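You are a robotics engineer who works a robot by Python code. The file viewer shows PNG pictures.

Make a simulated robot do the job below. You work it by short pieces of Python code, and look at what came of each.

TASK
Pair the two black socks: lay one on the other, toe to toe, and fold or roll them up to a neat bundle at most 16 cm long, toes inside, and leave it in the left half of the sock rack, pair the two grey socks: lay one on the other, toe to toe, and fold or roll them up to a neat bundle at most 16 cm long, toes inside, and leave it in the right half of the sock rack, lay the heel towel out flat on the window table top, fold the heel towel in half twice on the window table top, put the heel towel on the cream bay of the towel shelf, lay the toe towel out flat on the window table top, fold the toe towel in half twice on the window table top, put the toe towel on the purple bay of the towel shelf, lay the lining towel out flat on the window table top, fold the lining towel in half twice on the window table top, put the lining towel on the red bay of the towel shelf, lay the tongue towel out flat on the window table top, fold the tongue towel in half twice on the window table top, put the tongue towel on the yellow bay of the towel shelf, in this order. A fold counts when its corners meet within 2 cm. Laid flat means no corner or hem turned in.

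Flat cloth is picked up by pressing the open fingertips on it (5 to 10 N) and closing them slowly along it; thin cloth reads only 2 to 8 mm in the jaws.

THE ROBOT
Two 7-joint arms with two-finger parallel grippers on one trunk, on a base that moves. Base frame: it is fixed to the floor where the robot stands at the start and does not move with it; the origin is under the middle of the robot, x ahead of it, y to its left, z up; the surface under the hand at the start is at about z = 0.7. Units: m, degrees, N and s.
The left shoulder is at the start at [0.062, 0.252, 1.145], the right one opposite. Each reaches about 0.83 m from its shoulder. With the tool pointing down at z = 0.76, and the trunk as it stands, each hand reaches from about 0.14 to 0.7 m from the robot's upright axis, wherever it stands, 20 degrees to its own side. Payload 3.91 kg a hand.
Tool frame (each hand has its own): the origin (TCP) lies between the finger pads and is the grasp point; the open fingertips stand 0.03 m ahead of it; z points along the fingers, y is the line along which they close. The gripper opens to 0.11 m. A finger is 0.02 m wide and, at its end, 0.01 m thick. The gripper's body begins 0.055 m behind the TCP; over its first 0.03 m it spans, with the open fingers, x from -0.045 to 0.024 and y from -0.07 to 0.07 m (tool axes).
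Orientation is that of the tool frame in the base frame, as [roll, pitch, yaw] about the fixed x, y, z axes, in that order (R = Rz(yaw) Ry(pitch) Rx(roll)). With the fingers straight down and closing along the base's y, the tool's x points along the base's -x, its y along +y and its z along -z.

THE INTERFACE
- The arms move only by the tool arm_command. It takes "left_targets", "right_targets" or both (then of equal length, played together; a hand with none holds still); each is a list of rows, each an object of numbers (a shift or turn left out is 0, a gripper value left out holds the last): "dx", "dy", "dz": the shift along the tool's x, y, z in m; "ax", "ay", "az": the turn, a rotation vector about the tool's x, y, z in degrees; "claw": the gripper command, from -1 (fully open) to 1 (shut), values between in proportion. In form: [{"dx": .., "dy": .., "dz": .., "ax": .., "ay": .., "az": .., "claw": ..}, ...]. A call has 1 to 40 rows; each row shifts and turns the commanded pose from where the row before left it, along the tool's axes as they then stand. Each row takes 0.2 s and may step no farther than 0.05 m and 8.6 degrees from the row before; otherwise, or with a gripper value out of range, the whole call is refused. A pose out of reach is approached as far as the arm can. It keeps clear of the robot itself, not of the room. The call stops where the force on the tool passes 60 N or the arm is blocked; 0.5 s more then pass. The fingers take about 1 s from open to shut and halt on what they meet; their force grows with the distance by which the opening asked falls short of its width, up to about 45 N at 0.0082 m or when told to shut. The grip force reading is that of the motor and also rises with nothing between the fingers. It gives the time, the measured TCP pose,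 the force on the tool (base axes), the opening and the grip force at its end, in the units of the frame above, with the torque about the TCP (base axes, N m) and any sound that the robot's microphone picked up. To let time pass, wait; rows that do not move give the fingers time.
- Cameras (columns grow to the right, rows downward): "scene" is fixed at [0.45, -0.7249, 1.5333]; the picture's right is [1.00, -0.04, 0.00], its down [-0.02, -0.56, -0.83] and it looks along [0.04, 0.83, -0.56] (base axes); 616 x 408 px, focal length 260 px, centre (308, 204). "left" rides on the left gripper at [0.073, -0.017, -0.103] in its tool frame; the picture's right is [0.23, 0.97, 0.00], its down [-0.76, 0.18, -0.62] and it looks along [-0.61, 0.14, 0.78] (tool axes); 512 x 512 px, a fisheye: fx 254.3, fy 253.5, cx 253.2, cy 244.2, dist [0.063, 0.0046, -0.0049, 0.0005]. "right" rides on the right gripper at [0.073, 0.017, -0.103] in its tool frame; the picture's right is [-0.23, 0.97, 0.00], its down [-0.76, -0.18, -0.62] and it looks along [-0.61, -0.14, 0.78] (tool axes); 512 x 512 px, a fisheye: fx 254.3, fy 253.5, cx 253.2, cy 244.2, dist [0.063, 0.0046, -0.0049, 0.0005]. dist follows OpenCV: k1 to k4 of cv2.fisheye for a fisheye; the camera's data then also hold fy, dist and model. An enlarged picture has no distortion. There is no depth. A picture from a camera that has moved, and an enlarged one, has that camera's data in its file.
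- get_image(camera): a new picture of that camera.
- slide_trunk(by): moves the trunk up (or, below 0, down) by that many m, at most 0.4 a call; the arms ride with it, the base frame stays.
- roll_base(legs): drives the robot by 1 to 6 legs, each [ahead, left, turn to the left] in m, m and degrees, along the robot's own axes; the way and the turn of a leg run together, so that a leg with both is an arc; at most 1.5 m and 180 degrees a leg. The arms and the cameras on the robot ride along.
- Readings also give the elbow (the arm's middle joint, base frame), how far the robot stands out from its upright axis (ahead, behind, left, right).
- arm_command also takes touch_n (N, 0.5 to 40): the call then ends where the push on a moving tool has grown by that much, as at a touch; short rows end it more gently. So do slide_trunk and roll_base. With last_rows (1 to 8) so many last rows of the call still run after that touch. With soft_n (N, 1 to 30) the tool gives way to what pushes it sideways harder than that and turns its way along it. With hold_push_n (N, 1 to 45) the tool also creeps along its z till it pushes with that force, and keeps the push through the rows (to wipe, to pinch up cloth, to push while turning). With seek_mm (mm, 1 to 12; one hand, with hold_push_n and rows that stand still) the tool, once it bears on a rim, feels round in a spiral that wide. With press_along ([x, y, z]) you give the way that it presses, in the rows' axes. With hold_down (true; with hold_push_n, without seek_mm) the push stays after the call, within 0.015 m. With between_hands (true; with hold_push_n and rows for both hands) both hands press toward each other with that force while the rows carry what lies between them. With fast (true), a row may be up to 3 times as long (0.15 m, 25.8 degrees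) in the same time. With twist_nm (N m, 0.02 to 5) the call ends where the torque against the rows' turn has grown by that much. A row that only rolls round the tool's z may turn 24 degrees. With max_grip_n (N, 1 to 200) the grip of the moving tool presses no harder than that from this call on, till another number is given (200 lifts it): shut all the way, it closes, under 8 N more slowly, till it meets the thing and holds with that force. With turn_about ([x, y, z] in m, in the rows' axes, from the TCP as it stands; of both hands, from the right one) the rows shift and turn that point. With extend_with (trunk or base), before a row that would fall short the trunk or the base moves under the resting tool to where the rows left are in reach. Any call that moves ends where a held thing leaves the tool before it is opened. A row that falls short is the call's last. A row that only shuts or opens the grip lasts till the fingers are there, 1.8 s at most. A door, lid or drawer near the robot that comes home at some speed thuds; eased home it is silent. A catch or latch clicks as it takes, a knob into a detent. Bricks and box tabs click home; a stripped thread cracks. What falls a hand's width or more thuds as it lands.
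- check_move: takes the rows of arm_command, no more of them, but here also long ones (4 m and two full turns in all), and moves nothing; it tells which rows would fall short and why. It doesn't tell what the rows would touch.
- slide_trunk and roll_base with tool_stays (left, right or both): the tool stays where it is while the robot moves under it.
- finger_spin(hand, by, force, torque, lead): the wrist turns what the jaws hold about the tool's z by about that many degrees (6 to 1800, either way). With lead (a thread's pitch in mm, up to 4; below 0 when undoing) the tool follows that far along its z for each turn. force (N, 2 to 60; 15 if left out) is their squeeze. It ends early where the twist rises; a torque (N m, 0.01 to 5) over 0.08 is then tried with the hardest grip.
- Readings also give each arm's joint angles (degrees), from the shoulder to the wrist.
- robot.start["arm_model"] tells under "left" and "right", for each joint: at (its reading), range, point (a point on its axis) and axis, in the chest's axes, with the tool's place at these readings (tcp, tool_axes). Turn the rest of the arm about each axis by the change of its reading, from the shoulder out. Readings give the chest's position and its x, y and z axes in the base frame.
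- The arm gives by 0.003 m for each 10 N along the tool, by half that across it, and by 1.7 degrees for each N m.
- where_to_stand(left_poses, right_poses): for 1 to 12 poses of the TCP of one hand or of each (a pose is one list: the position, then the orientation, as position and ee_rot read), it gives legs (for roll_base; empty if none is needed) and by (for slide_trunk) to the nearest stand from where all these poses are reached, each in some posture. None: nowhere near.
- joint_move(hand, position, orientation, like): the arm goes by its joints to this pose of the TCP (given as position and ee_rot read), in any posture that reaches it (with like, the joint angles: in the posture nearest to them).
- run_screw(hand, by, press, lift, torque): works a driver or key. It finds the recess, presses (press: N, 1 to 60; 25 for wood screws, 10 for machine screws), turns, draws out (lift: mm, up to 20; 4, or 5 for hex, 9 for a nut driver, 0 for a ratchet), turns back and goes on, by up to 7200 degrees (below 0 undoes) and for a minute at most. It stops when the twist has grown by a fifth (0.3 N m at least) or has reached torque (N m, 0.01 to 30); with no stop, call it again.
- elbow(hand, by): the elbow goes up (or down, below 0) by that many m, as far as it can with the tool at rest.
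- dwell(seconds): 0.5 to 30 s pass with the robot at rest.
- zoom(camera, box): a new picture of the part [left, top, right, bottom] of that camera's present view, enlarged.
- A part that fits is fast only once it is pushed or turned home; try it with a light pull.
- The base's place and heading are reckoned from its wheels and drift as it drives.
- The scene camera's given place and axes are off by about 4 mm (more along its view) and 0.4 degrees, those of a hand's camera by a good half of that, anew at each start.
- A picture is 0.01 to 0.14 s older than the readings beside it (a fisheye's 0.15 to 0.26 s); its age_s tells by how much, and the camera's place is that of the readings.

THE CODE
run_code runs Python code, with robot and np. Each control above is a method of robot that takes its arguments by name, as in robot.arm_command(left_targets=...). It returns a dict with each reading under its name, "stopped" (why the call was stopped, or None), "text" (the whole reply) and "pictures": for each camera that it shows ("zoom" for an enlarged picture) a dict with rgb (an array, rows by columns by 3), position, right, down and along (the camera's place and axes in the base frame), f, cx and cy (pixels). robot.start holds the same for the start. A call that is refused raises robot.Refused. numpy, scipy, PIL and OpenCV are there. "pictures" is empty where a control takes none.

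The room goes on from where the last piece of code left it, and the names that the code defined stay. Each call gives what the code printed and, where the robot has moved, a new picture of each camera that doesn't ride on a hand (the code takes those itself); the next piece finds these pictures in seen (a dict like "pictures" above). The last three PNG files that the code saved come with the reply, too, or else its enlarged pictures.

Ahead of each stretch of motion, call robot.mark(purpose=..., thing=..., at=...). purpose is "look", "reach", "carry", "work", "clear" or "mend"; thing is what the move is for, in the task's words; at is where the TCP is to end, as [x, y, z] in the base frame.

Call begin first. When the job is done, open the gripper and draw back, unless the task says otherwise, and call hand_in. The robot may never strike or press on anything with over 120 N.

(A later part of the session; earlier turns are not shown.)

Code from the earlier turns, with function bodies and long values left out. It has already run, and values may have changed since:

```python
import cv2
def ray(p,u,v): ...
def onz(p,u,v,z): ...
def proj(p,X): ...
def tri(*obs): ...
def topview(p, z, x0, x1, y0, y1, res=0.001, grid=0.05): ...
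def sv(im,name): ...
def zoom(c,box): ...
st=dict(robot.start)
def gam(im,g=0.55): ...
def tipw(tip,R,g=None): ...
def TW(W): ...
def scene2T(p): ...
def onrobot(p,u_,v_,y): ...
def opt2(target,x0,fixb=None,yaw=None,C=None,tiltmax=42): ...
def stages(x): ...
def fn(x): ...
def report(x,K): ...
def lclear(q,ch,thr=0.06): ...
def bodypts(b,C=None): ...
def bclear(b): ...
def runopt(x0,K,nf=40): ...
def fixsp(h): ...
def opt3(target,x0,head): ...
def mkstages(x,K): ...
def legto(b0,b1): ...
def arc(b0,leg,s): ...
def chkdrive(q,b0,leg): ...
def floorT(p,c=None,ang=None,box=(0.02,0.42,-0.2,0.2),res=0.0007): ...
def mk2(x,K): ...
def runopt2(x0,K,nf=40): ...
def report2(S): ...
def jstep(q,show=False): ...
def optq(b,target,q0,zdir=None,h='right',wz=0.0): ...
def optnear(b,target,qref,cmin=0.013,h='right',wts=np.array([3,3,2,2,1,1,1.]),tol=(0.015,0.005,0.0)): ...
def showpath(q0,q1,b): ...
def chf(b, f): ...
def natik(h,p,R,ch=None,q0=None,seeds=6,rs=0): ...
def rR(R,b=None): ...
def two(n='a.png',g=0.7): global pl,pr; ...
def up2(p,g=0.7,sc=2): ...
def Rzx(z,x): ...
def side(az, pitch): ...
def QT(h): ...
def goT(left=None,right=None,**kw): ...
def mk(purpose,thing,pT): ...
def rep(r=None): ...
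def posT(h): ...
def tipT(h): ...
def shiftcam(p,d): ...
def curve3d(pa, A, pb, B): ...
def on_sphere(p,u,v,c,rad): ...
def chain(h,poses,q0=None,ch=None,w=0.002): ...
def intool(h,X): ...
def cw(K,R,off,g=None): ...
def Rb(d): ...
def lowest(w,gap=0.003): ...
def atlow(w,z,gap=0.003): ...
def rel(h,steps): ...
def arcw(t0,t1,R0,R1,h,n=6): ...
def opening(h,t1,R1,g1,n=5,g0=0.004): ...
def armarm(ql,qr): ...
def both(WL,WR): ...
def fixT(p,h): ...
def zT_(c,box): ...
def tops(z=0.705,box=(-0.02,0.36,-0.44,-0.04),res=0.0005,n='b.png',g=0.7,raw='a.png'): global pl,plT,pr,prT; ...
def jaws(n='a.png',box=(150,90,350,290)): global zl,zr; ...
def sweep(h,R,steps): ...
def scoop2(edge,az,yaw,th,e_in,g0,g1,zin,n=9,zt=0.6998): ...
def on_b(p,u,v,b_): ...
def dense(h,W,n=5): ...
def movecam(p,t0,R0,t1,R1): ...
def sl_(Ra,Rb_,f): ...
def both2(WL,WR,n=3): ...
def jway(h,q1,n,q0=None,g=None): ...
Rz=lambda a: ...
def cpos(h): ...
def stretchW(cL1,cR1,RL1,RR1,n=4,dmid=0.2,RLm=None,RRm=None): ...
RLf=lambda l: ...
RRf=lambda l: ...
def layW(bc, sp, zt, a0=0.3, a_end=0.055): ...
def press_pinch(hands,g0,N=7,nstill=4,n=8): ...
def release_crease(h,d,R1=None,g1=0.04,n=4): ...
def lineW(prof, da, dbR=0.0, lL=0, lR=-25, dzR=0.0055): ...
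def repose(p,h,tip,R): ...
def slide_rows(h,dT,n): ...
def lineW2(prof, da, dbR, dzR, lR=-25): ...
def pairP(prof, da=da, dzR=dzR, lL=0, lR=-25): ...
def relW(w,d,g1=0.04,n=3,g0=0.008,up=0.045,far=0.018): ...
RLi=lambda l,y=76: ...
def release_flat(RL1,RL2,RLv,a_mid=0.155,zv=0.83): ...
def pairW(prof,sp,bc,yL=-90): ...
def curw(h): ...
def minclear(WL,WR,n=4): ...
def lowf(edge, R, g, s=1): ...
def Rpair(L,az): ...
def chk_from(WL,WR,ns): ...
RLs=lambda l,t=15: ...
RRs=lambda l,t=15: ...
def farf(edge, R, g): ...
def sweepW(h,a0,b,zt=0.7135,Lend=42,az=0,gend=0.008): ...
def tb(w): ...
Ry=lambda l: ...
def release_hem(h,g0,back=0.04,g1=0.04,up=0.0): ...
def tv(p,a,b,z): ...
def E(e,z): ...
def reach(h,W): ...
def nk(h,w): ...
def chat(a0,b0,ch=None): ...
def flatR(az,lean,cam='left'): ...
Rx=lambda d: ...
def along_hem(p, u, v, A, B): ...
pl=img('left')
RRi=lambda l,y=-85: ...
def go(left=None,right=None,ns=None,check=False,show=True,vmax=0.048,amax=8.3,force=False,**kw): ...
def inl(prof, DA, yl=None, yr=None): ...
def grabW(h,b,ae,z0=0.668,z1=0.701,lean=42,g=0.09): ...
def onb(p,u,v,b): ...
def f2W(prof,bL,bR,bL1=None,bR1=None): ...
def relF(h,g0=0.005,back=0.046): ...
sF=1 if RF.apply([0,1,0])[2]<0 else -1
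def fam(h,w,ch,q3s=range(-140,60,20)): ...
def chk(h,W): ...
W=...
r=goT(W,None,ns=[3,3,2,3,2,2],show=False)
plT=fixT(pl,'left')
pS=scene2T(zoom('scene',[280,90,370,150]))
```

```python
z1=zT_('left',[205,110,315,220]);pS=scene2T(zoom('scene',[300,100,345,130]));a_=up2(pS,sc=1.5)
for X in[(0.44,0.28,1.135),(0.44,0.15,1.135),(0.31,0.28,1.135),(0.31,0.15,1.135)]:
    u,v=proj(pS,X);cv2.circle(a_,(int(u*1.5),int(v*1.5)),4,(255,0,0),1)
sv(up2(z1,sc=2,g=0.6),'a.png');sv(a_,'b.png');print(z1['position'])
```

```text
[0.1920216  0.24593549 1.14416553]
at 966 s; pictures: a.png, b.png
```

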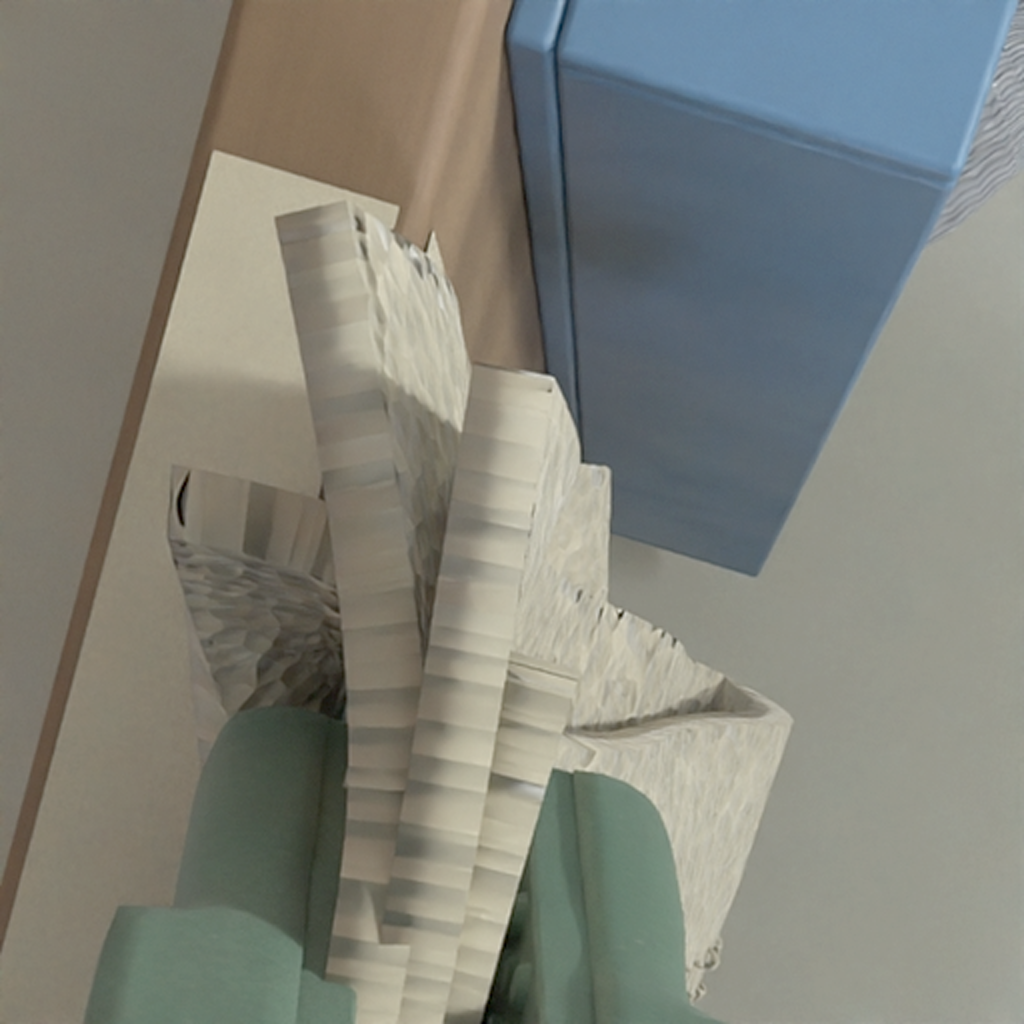

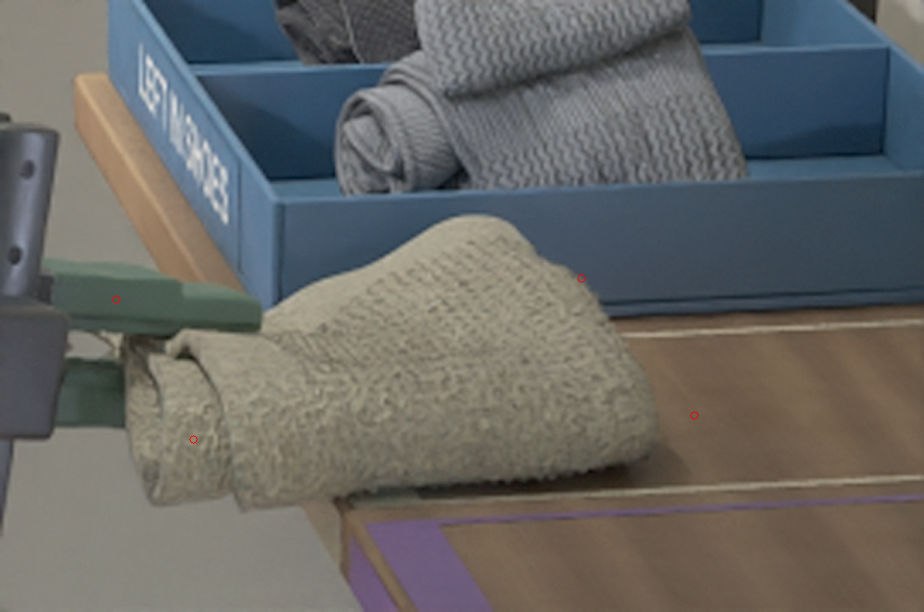

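```python
print('hump',tri((z1,790/2,718/2),(pS,492/1.5,220/1.5)))
for a in(0.39,0.41,0.43): 
    o,d=ray(z1,605/2,467/2);print('low crease',(o+d*(a-o[0])/d[0]).round(3))
for n,u,v in[('L1',172,505),('L2',315,208),('L3',512,370),('L4',545,665)]:
    o,d=ray(z1,u/2,v/2);print(n,[(o+d*(a-o[0])/d[0]).round(4) for a in(0.32,0.335)])
print(onz(pS,655/1.5,440/1.5,1.13),onz(pS,160/1.5,500/1.5,1.115))
```

```text
hump (array([0.4107, 0.2653, 1.1565]), [0.001, 0.001])
low crease [0.39  0.28  1.134]
low crease [0.41  0.283 1.132]
low crease [0.43  0.287 1.131]
L1 [array([0.32  , 0.2588, 1.1134]), array([0.335 , 0.2603, 1.1098])]
L2 [array([0.32  , 0.2769, 1.117 ]), array([0.335 , 0.2805, 1.1138])]
L3 [array([0.32  , 0.2715, 1.1305]), array([0.335 , 0.2745, 1.1289])]
L4 [array([0.32  , 0.2563, 1.1373]), array([0.335 , 0.2575, 1.1364])]
[0.4290649  0.14686042 1.13      ] [0.30385484 0.16583876 1.115     ]
at 966 s; pictures: none, as the robot has not moved
```

```python
R0=QT('left');t0=tipT('left');Rp=flatR(0,69);sU=-sF
W=[tipw(t0+[-0.001,0,-0.002],R0,0.025),tipw(t0+[-0.004,-0.001,-0.004],R0,0.05),tipw(t0+[-0.009,-0.004,-0.006],flatR(23,76),0.075),
   lowf((0.352,0.228,1.168),flatR(12,72),0.095,sU),lowf((0.373,0.214,1.156),Rp,0.095,sU),lowf((0.374,0.214,1.135),Rp,0.095,sU)]
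Wq=[lowf((0.434,0.214,1.135),Rp,0.095,sU),lowf((0.43,0.214,1.149),Rp,0.095,sU),lowf((0.39,0.214,1.168),Rp,0.095,sU)]
both2(W[-2:]+Wq,None,n=1)
mk('clear','heel towel',W[2][0]);r=goT(W[:4],None,ns=[1,1,1,2],show=False)
mk('work','heel towel',W[-1][0]);r=goT(W[4:],None,ns=[2,3],show=False);rep(r)
two('a.png');plT=fixT(pl,'left');pS=scene2T(zoom('scene',[285,95,345,135]));sv(up2(pS,sc=2),'b.png')
```

```text
0.0 0 (0.386, 'body', 'fore') [-13 113  43 122  36 -47  -8] (0.02, 'finger/shelf') [102  34 -85 107  80 -79 -20] (0.102, 'fore/shelf')
0.0 0 (0.382, 'body', 'body') [-16 112  43 122  31 -47  -5] (0.007, 'finger/shelf') [102  34 -85 107  80 -79 -20] (0.102, 'fore/shelf')
0.0 0 (0.384, 'body', 'body') [-23 121  46 110  32 -40  -3] (-0.01, 'finger/shelf') [102  34 -85 107  80 -79 -20] (0.102, 'fore/shelf')
0.0 0 (0.389, 'body', 'body') [-20 121  45 110  35 -41  -5] (-0.017, 'finger/shelf') [102  34 -85 107  80 -79 -20] (0.102, 'fore/shelf')
0.0 0 (0.389, 'body', 'fore') [-14 116  44 118  38 -45  -9] (0.005, 'finger/shelf') [102  34 -85 107  80 -79 -20] (0.102, 'fore/shelf')
t 968.9 stop None
  left tip [0.358 0.216 1.091] gap 0.0957 F [0.1, 1.8, 4.2] q [-17.4, 111.8, 44.4, 122.4, 30.9, -47.2, -5.4] (0.007, 'finger/shelf')
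  right tip [ 0.2   -0.221  0.834] gap 0.0504 F [-0.8, -0.2, -0.1] q [101.6, 33.7, -85.1, 107.2, 79.9, -78.9, -20.0] (0.102, 'fore/shelf')
at 969 s; pictures: scene, a.png, b.png
```

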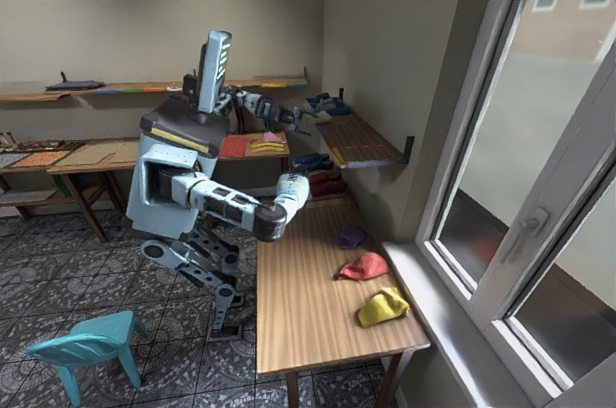

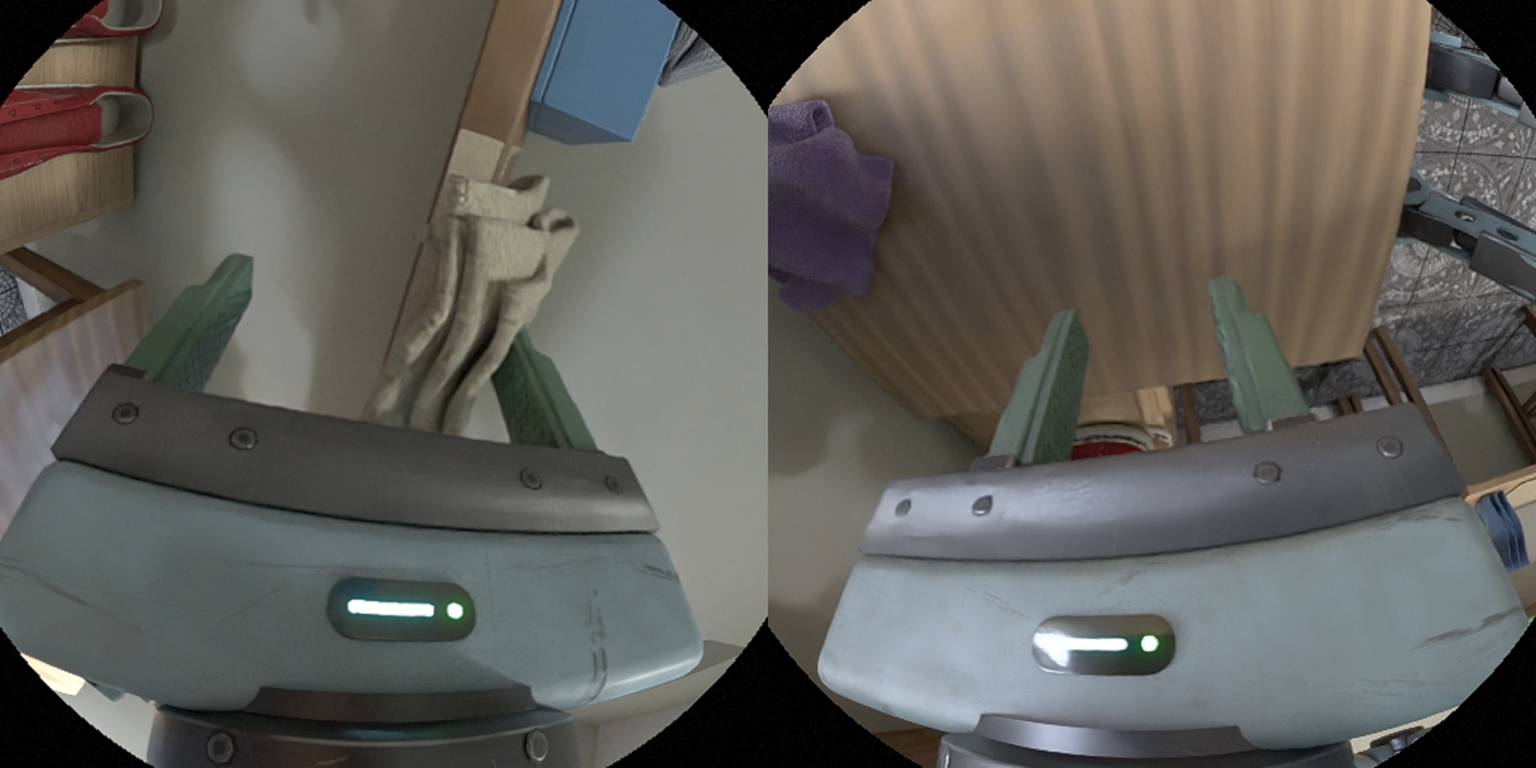

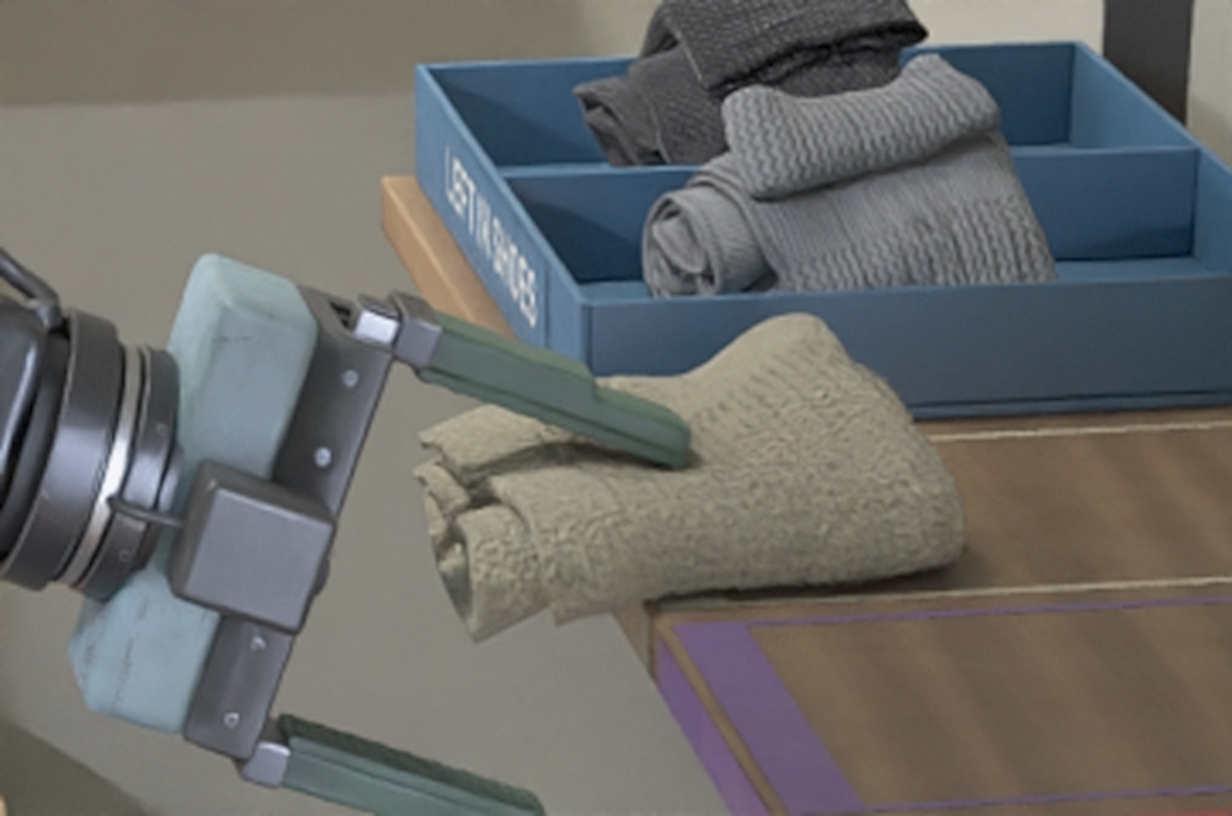

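```python
R0=QT('left');p0=posT('left')
W=[(p0+[0.062,0.0,0.0],R0,None)]
mk('carry','heel towel',W[-1][0]);r=goT(W,None,ns=[7],show=False,touch_n=12);rep(r)
p0=posT('left')
W=[(p0+[-0.003,0,0.013],R0,None),(p0+[-0.03,0,0.028],R0,None),(p0+[-0.075,0.0,0.05],flatR(0,66),None),(p0+[-0.10,0.005,0.09],flatR(-5,62),0.06)]
mk('clear','heel towel',W[-1][0]);r=goT(W,None,ns=[2,2,2,2],show=False);rep(r)
two('a.png');plT=fixT(pl,'left');pS=scene2T(zoom('scene',[295,95,355,135]));sv(up2(pS,sc=2),'b.png')
u,v=proj(plT,[0.385,0.265,1.13]);z1=zT_('left',[int(u)-50,int(v)-50,int(u)+50,int(v)+50]);sv(up2(z1,sc=2,g=0.6),'c.png');print(z1['position'])
```

```text
t 971.9 stop None
  left tip [0.418 0.214 1.091] gap 0.0957 F [-0.7, -0.4, 3.6] q [-22.9, 121.2, 45.5, 109.1, 31.2, -40.1, -2.2] (-0.012, 'finger/shelf')
  right tip [ 0.2   -0.221  0.834] gap 0.0504 F [-0.4, 0.3, -1.0] q [101.7, 33.7, -85.1, 107.2, 79.9, -78.9, -20.0] (0.102, 'fore/shelf')
t 974.0 stop None
  left tip [0.318 0.216 1.175] gap 0.0604 F [-0.1, 0.3, -0.1] q [4.1, 110.3, 41.4, 120.5, 68.3, -49.3, -35.2] (0.081, 'finger/shelf')
  right tip [ 0.2   -0.221  0.833] gap 0.0504 F [1.1, 0.1, -1.2] q [101.7, 33.7, -85.1, 107.2, 80.0, -78.9, -20.0] (0.102, 'fore/shelf')
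[0.1972076  0.29847147 1.22514533]
at 974 s; pictures: scene, a.png, b.png, c.png
```

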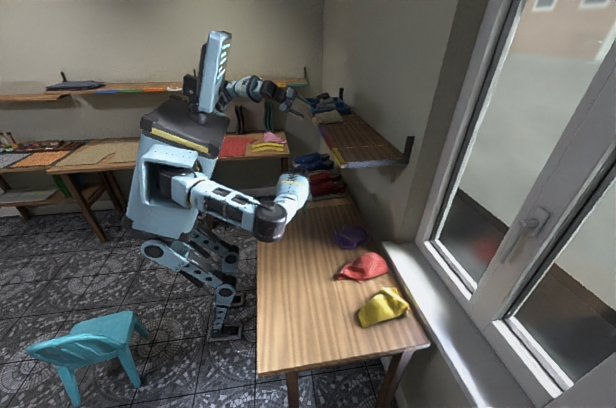

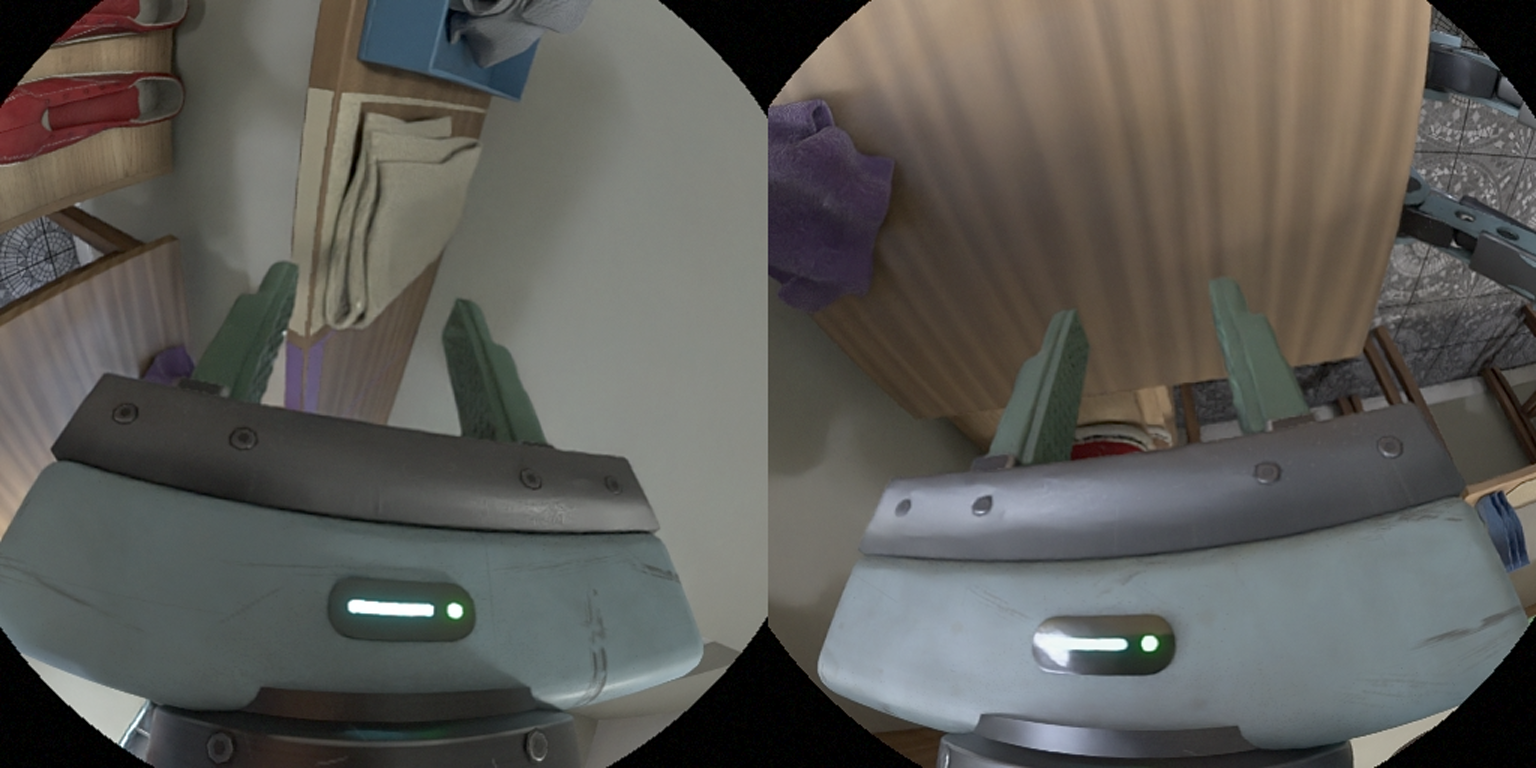

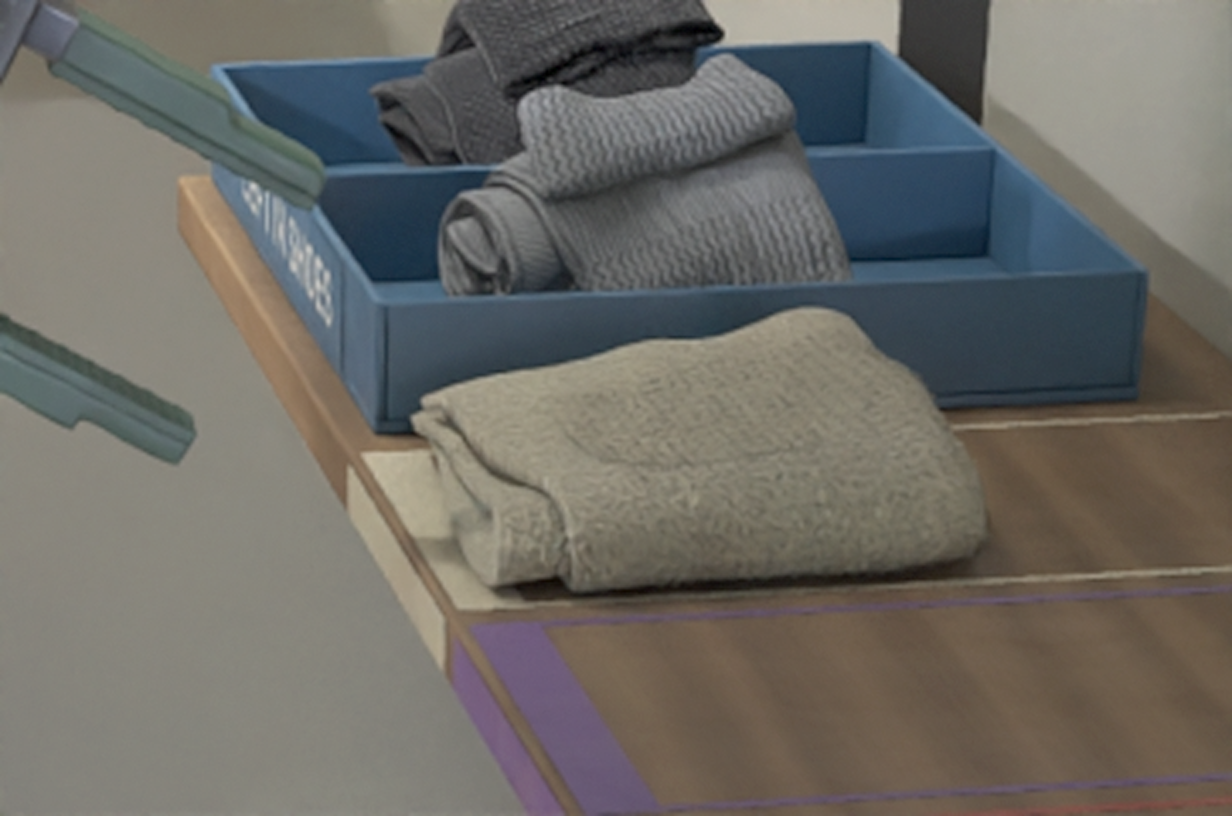

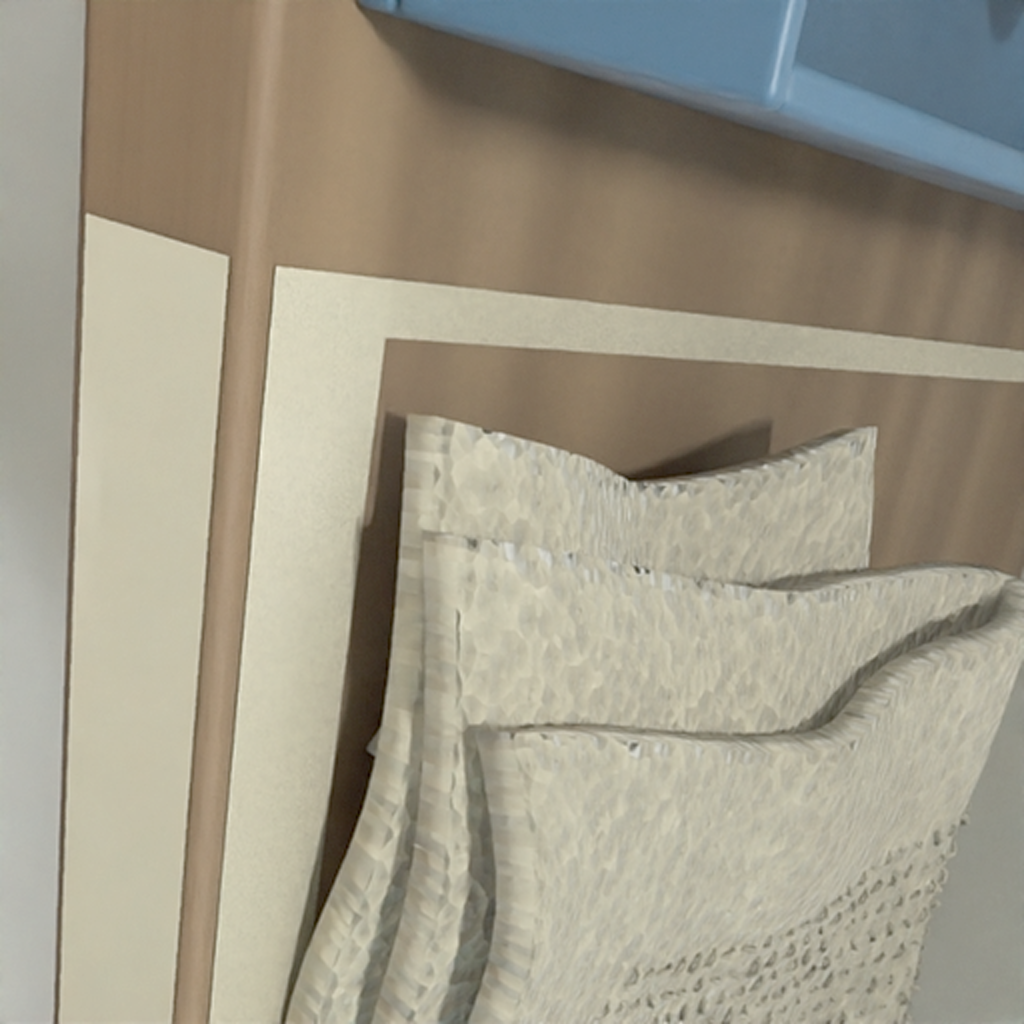

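```python
print('L3',tri((z1,440/2,537/2),(pS,413/2,421/2)),'L4',tri((z1,495/2,733/2),(pS,424/2,402/2)))
for n,u,v,zs in[('L1',370,748,(1.119,1.121)),('L2',425,418,(1.126,1.129,1.132)),('L3',440,537,(1.132,1.135,1.138)),('L4',495,733,(1.138,1.141,1.144))]:
    print(n,[onz(z1,u/2,v/2,z).round(4) for z in zs])
print(onz(z1,275/2,267/2,1.119))
u,v=proj(plT,[0.378,0.255,1.125]);z2=zT_('left',[int(u)-24,int(v)-24,int(u)+24,int(v)+24]);sv(up2(z2,sc=2,g=0.45),'c.png')
```

```text
L3 (array([0.3629, 0.2702, 1.1317]), [0.0019, 0.0019]) L4 (array([0.3633, 0.2572, 1.1401]), [0.0017, 0.0017])
L1 [array([0.3812, 0.248 , 1.119 ]), array([0.3777, 0.2489, 1.121 ])]
L2 [array([0.3714, 0.2773, 1.126 ]), array([0.3661, 0.278 , 1.129 ]), array([0.3608, 0.2786, 1.132 ])]
L3 [array([0.3661, 0.2701, 1.132 ]), array([0.3607, 0.271 , 1.135 ]), array([0.3553, 0.2719, 1.138 ])]
L4 [array([0.3711, 0.2557, 1.138 ]), array([0.3651, 0.2572, 1.141 ]), array([0.3591, 0.2586, 1.144 ])]
[0.35657973 0.28572998 1.119     ]
at 974 s; pictures: c.png
```

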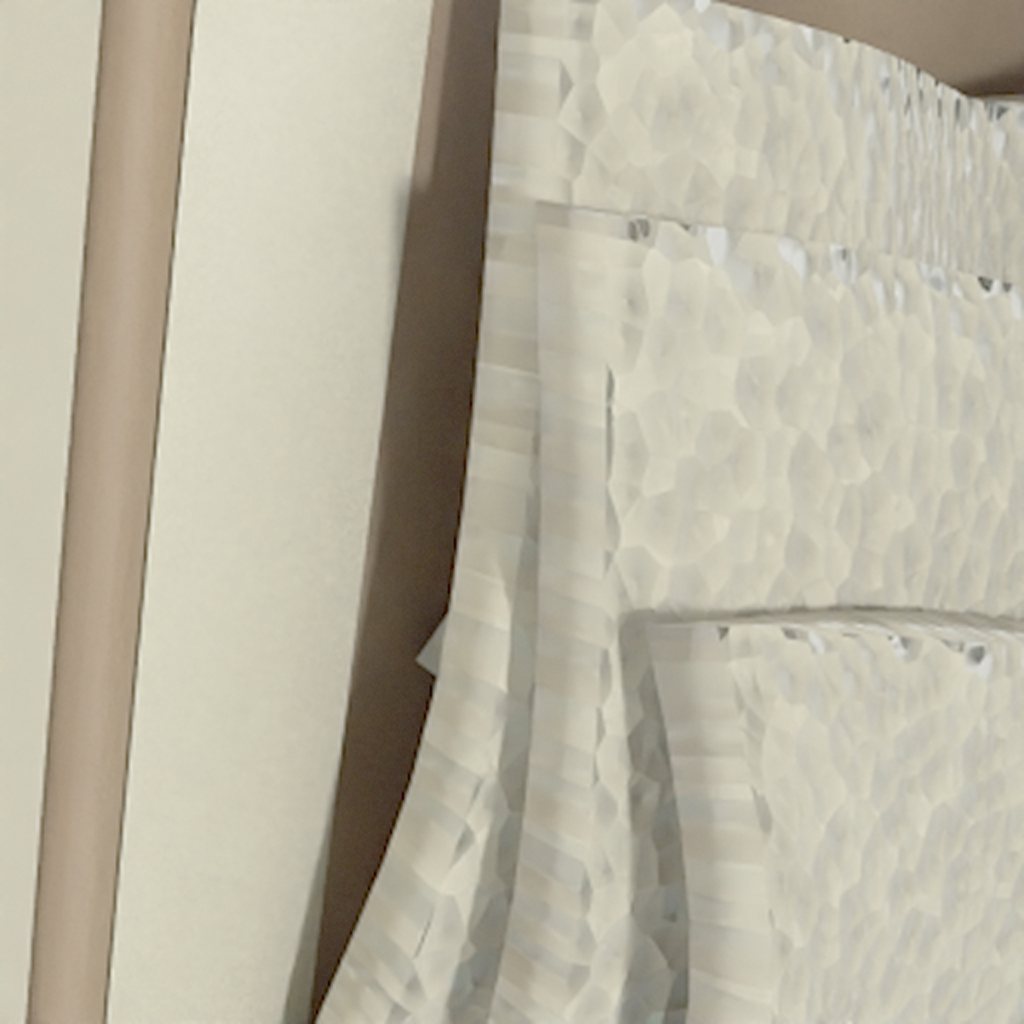

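```python
w=tipw((0.30,0.205,1.088),flatR(0,69),0.07)
mk('look','heel towel',w[0]);r=goT([w],None,ns=[4],show=False);rep(r)
two('a.png');plT=fixT(pl,'left')
u,v=proj(plT,[0.378,0.25,1.127]);z2=zT_('left',[int(u)-40,int(v)-40,int(u)+40,int(v)+40]);sv(up2(z2,sc=2,g=0.45),'c.png');print(z2['position'])
```

```text
t 975.3 stop None
  left tip [0.3   0.206 1.088] gap 0.0705 F [0.0, 0.2, -0.5] q [-7.8, 105.3, 37.5, 134.3, 30.5, -53.2, -6.2] (0.064, 'finger/shelf')
  right tip [ 0.2   -0.221  0.834] gap 0.0504 F [0.3, 0.1, -0.2] q [101.7, 33.7, -85.1, 107.2, 80.0, -79.0, -19.9] (0.102, 'fore/shelf')
[0.16984969 0.27730991 1.12210314]
at 975 s; pictures: scene, a.png, c.png
```

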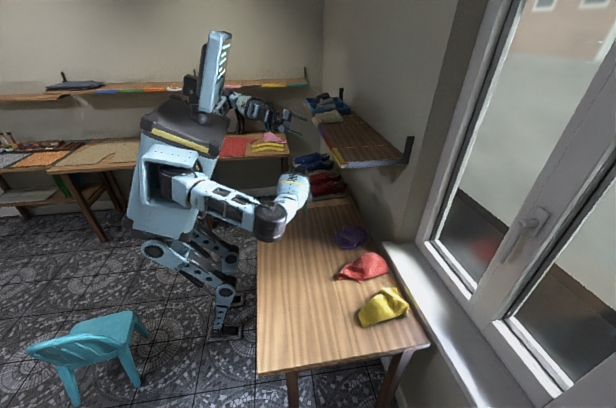

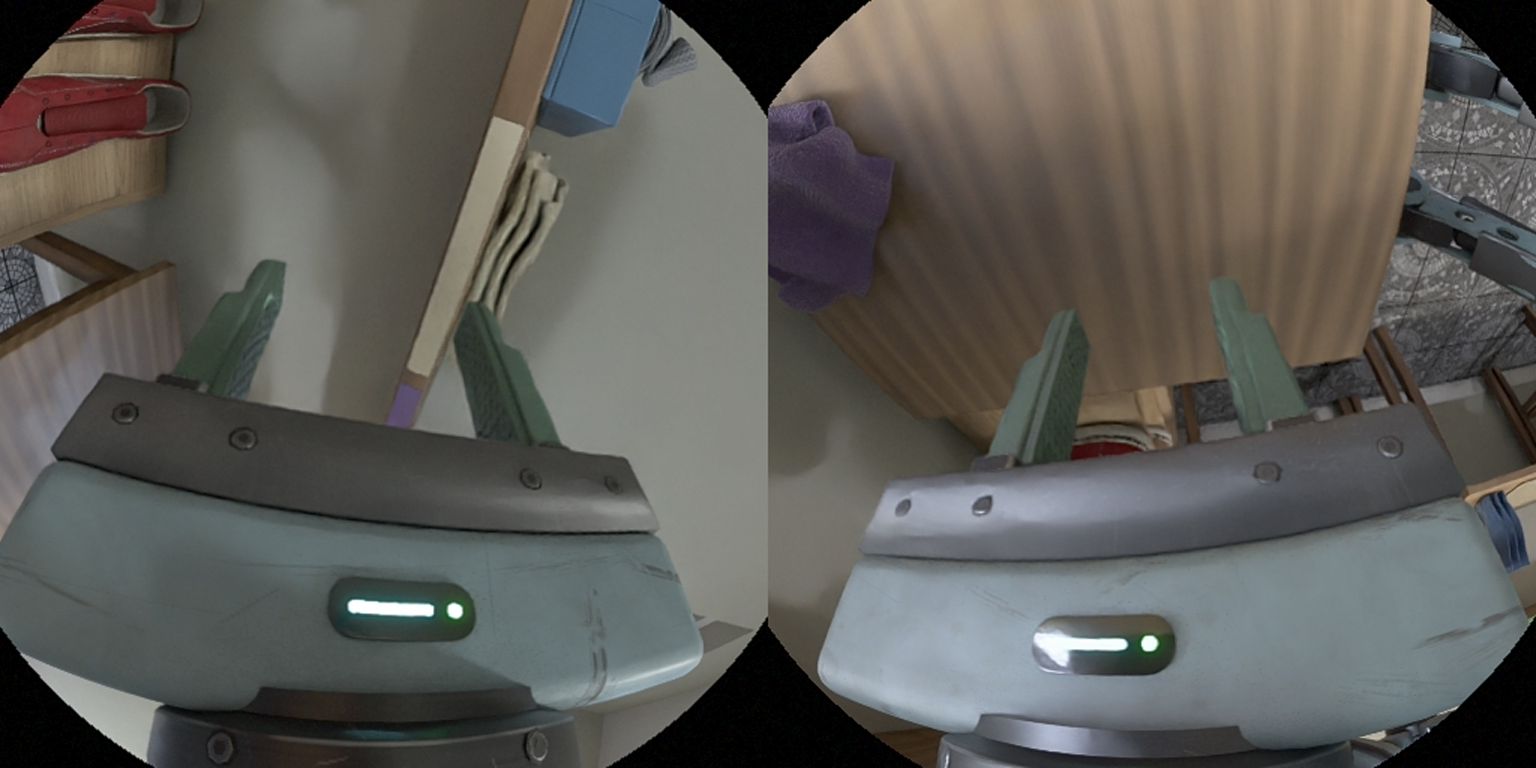

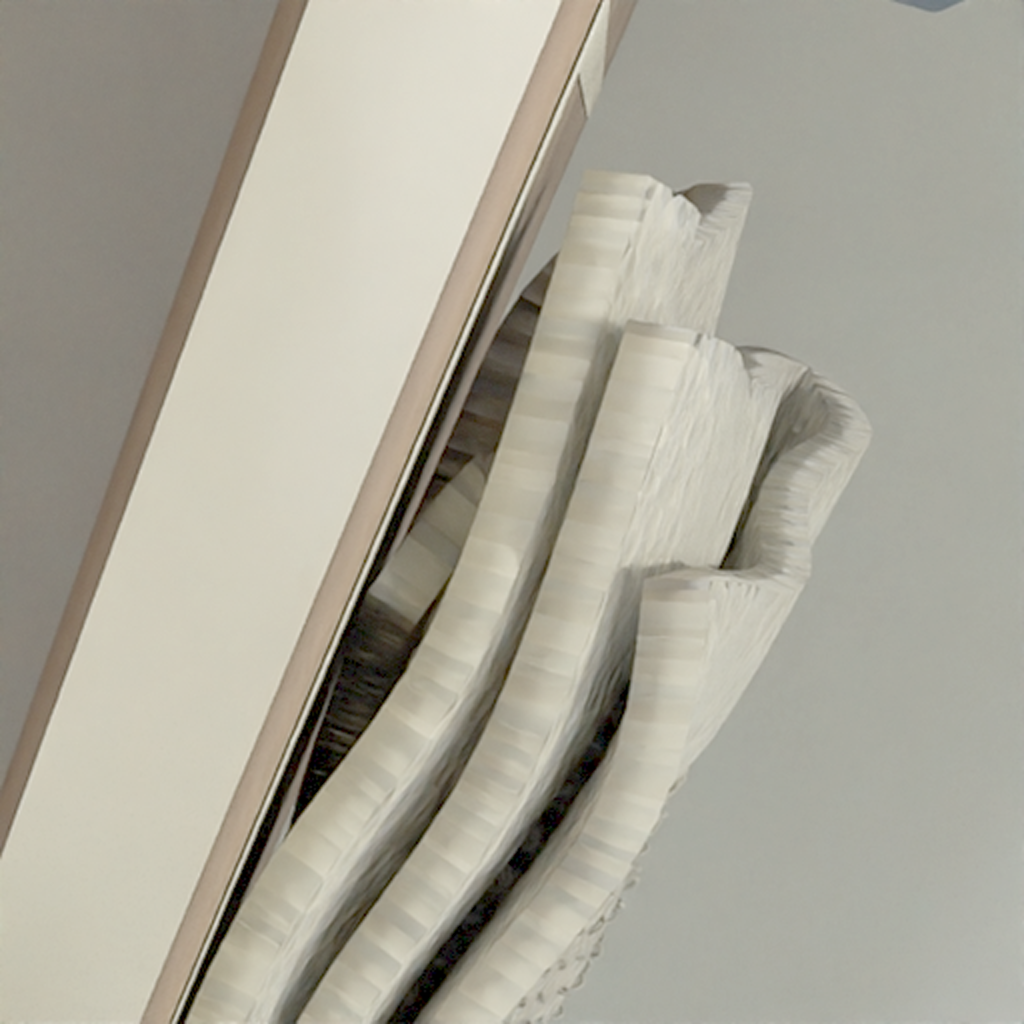

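```python
Rp=flatR(0,69)
W=[lowf((0.335,0.21,1.16),Rp,0.095,sU),lowf((0.385,0.212,1.163),Rp,0.095,sU),lowf((0.411,0.212,1.152),Rp,0.095,sU),lowf((0.413,0.212,1.1355),Rp,0.095,sU)]
mk('mend','heel towel',W[-1][0]);r=goT(W,None,ns=[3,2,2,3],show=False);rep(r)
p0=posT('left');R0=QT('left')
if 1<st['left_force'][2]<9:
    W=[(p0+[-0.05,0,0],R0,None),(p0+[-0.052,0,0.018],R0,None),(p0+[-0.085,0,0.018],R0,None),(p0+[-0.11,0.005,-0.01],R0,None)]
    mk('mend','heel towel',W[-1][0]);r=goT(W,None,ns=[6,2,2,2],show=False);rep(r)
two('a.png');plT=fixT(pl,'left')
u,v=proj(plT,[0.335,0.25,1.115]);z2=zT_('left',[int(u)-50,int(v)-50,int(u)+50,int(v)+50]);sv(up2(z2,sc=2,g=0.45),'c.png');print(z2['position'])
```

```text
t 977.6 stop None
  left tip [0.397 0.213 1.095] gap 0.0954 F [0.4, 0.4, 1.2] q [-18.6, 119.0, 42.4, 114.2, 31.0, -41.8, -1.7] (-0.005, 'finger/shelf')
  right tip [ 0.2   -0.221  0.834] gap 0.0504 F [-0.1, 0.3, -0.9] q [101.7, 33.7, -85.1, 107.2, 79.9, -78.9, -20.0] (0.102, 'fore/shelf')
t 980.4 stop None
  left tip [0.285 0.217 1.083] gap 0.0954 F [0.1, -0.8, -0.9] q [-7.0, 99.3, 37.3, 136.7, 30.5, -54.0, -11.1] (0.079, 'finger/shelf')
  right tip [ 0.2   -0.22   0.834] gap 0.0504 F [1.1, 0.1, 0.3] q [101.6, 33.7, -85.1, 107.2, 79.9, -78.9, -20.0] (0.102, 'fore/shelf')
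[0.15265879 0.28847588 1.11650215]
at 980 s; pictures: scene, a.png, c.png
```

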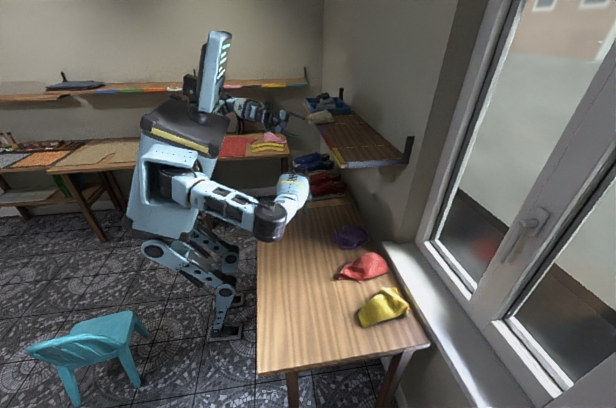

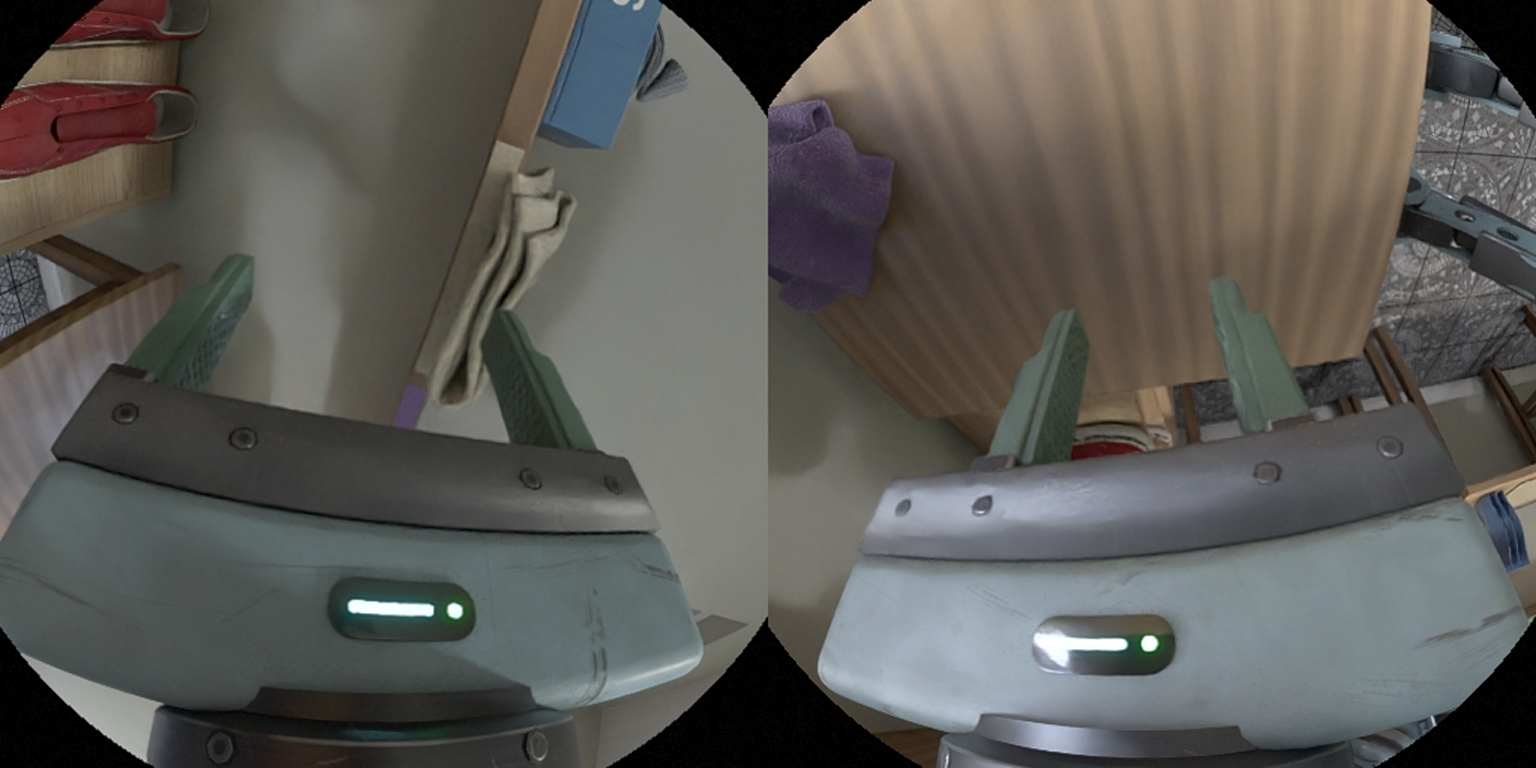

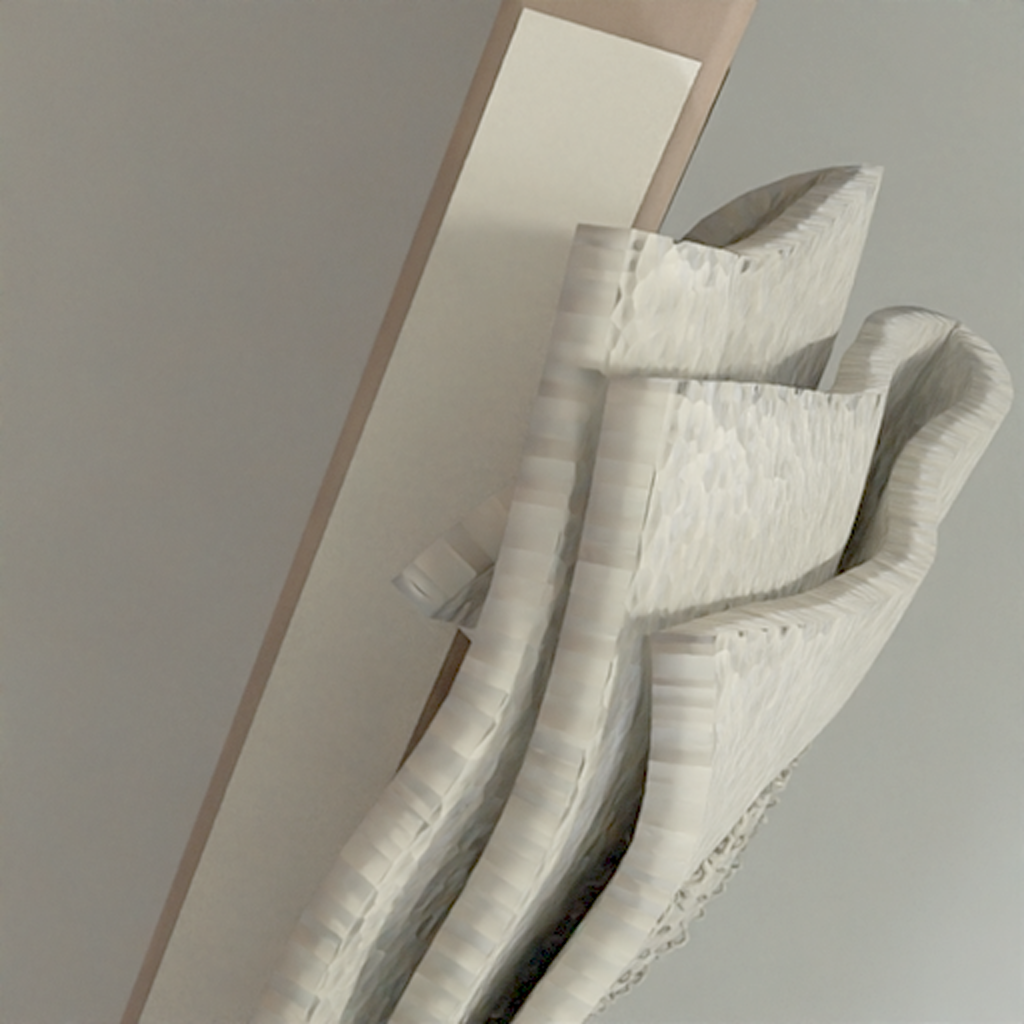

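```python
def ona(p,u,v,a):
    o,d=ray(p,u,v);return o+d*(a-o[0])/d[0]
zC=z2
for n,u,v,aa in[('L1',405,590,(0.328,0.335,0.342)),('L2',602,225,(0.318,0.323)),('L3',640,378,(0.315,0.32)),('L4',683,635,(0.315,0.32)),('L2 edge low',330,900,(0.32,))]:
    print(n,[ona(zC,u/2,v/2,a).round(4) for a in aa])
print('shelf top edge',ona(zC,712/2,100/2,0.353),'label',ona(zC,700/2,62/2,0.353))
pS=scene2T(zoom('scene',[290,100,335,130]));sv(up2(pS,sc=2),'b.png')
```

```text
L1 [array([0.328 , 0.249 , 1.1112]), array([0.335 , 0.2474, 1.111 ]), array([0.342 , 0.2458, 1.1108])]
L2 [array([0.318 , 0.2765, 1.1145]), array([0.323 , 0.2762, 1.1144])]
L3 [array([0.315 , 0.2692, 1.1208]), array([0.32  , 0.2686, 1.1209])]
L4 [array([0.315 , 0.2551, 1.1308]), array([0.32  , 0.2541, 1.1313])]
L2 edge low [array([0.32  , 0.2265, 1.1153])]
shelf top edge [0.353      0.28386946 1.11811825] label [0.353      0.28591005 1.11613011]
at 980 s; pictures: b.png
```

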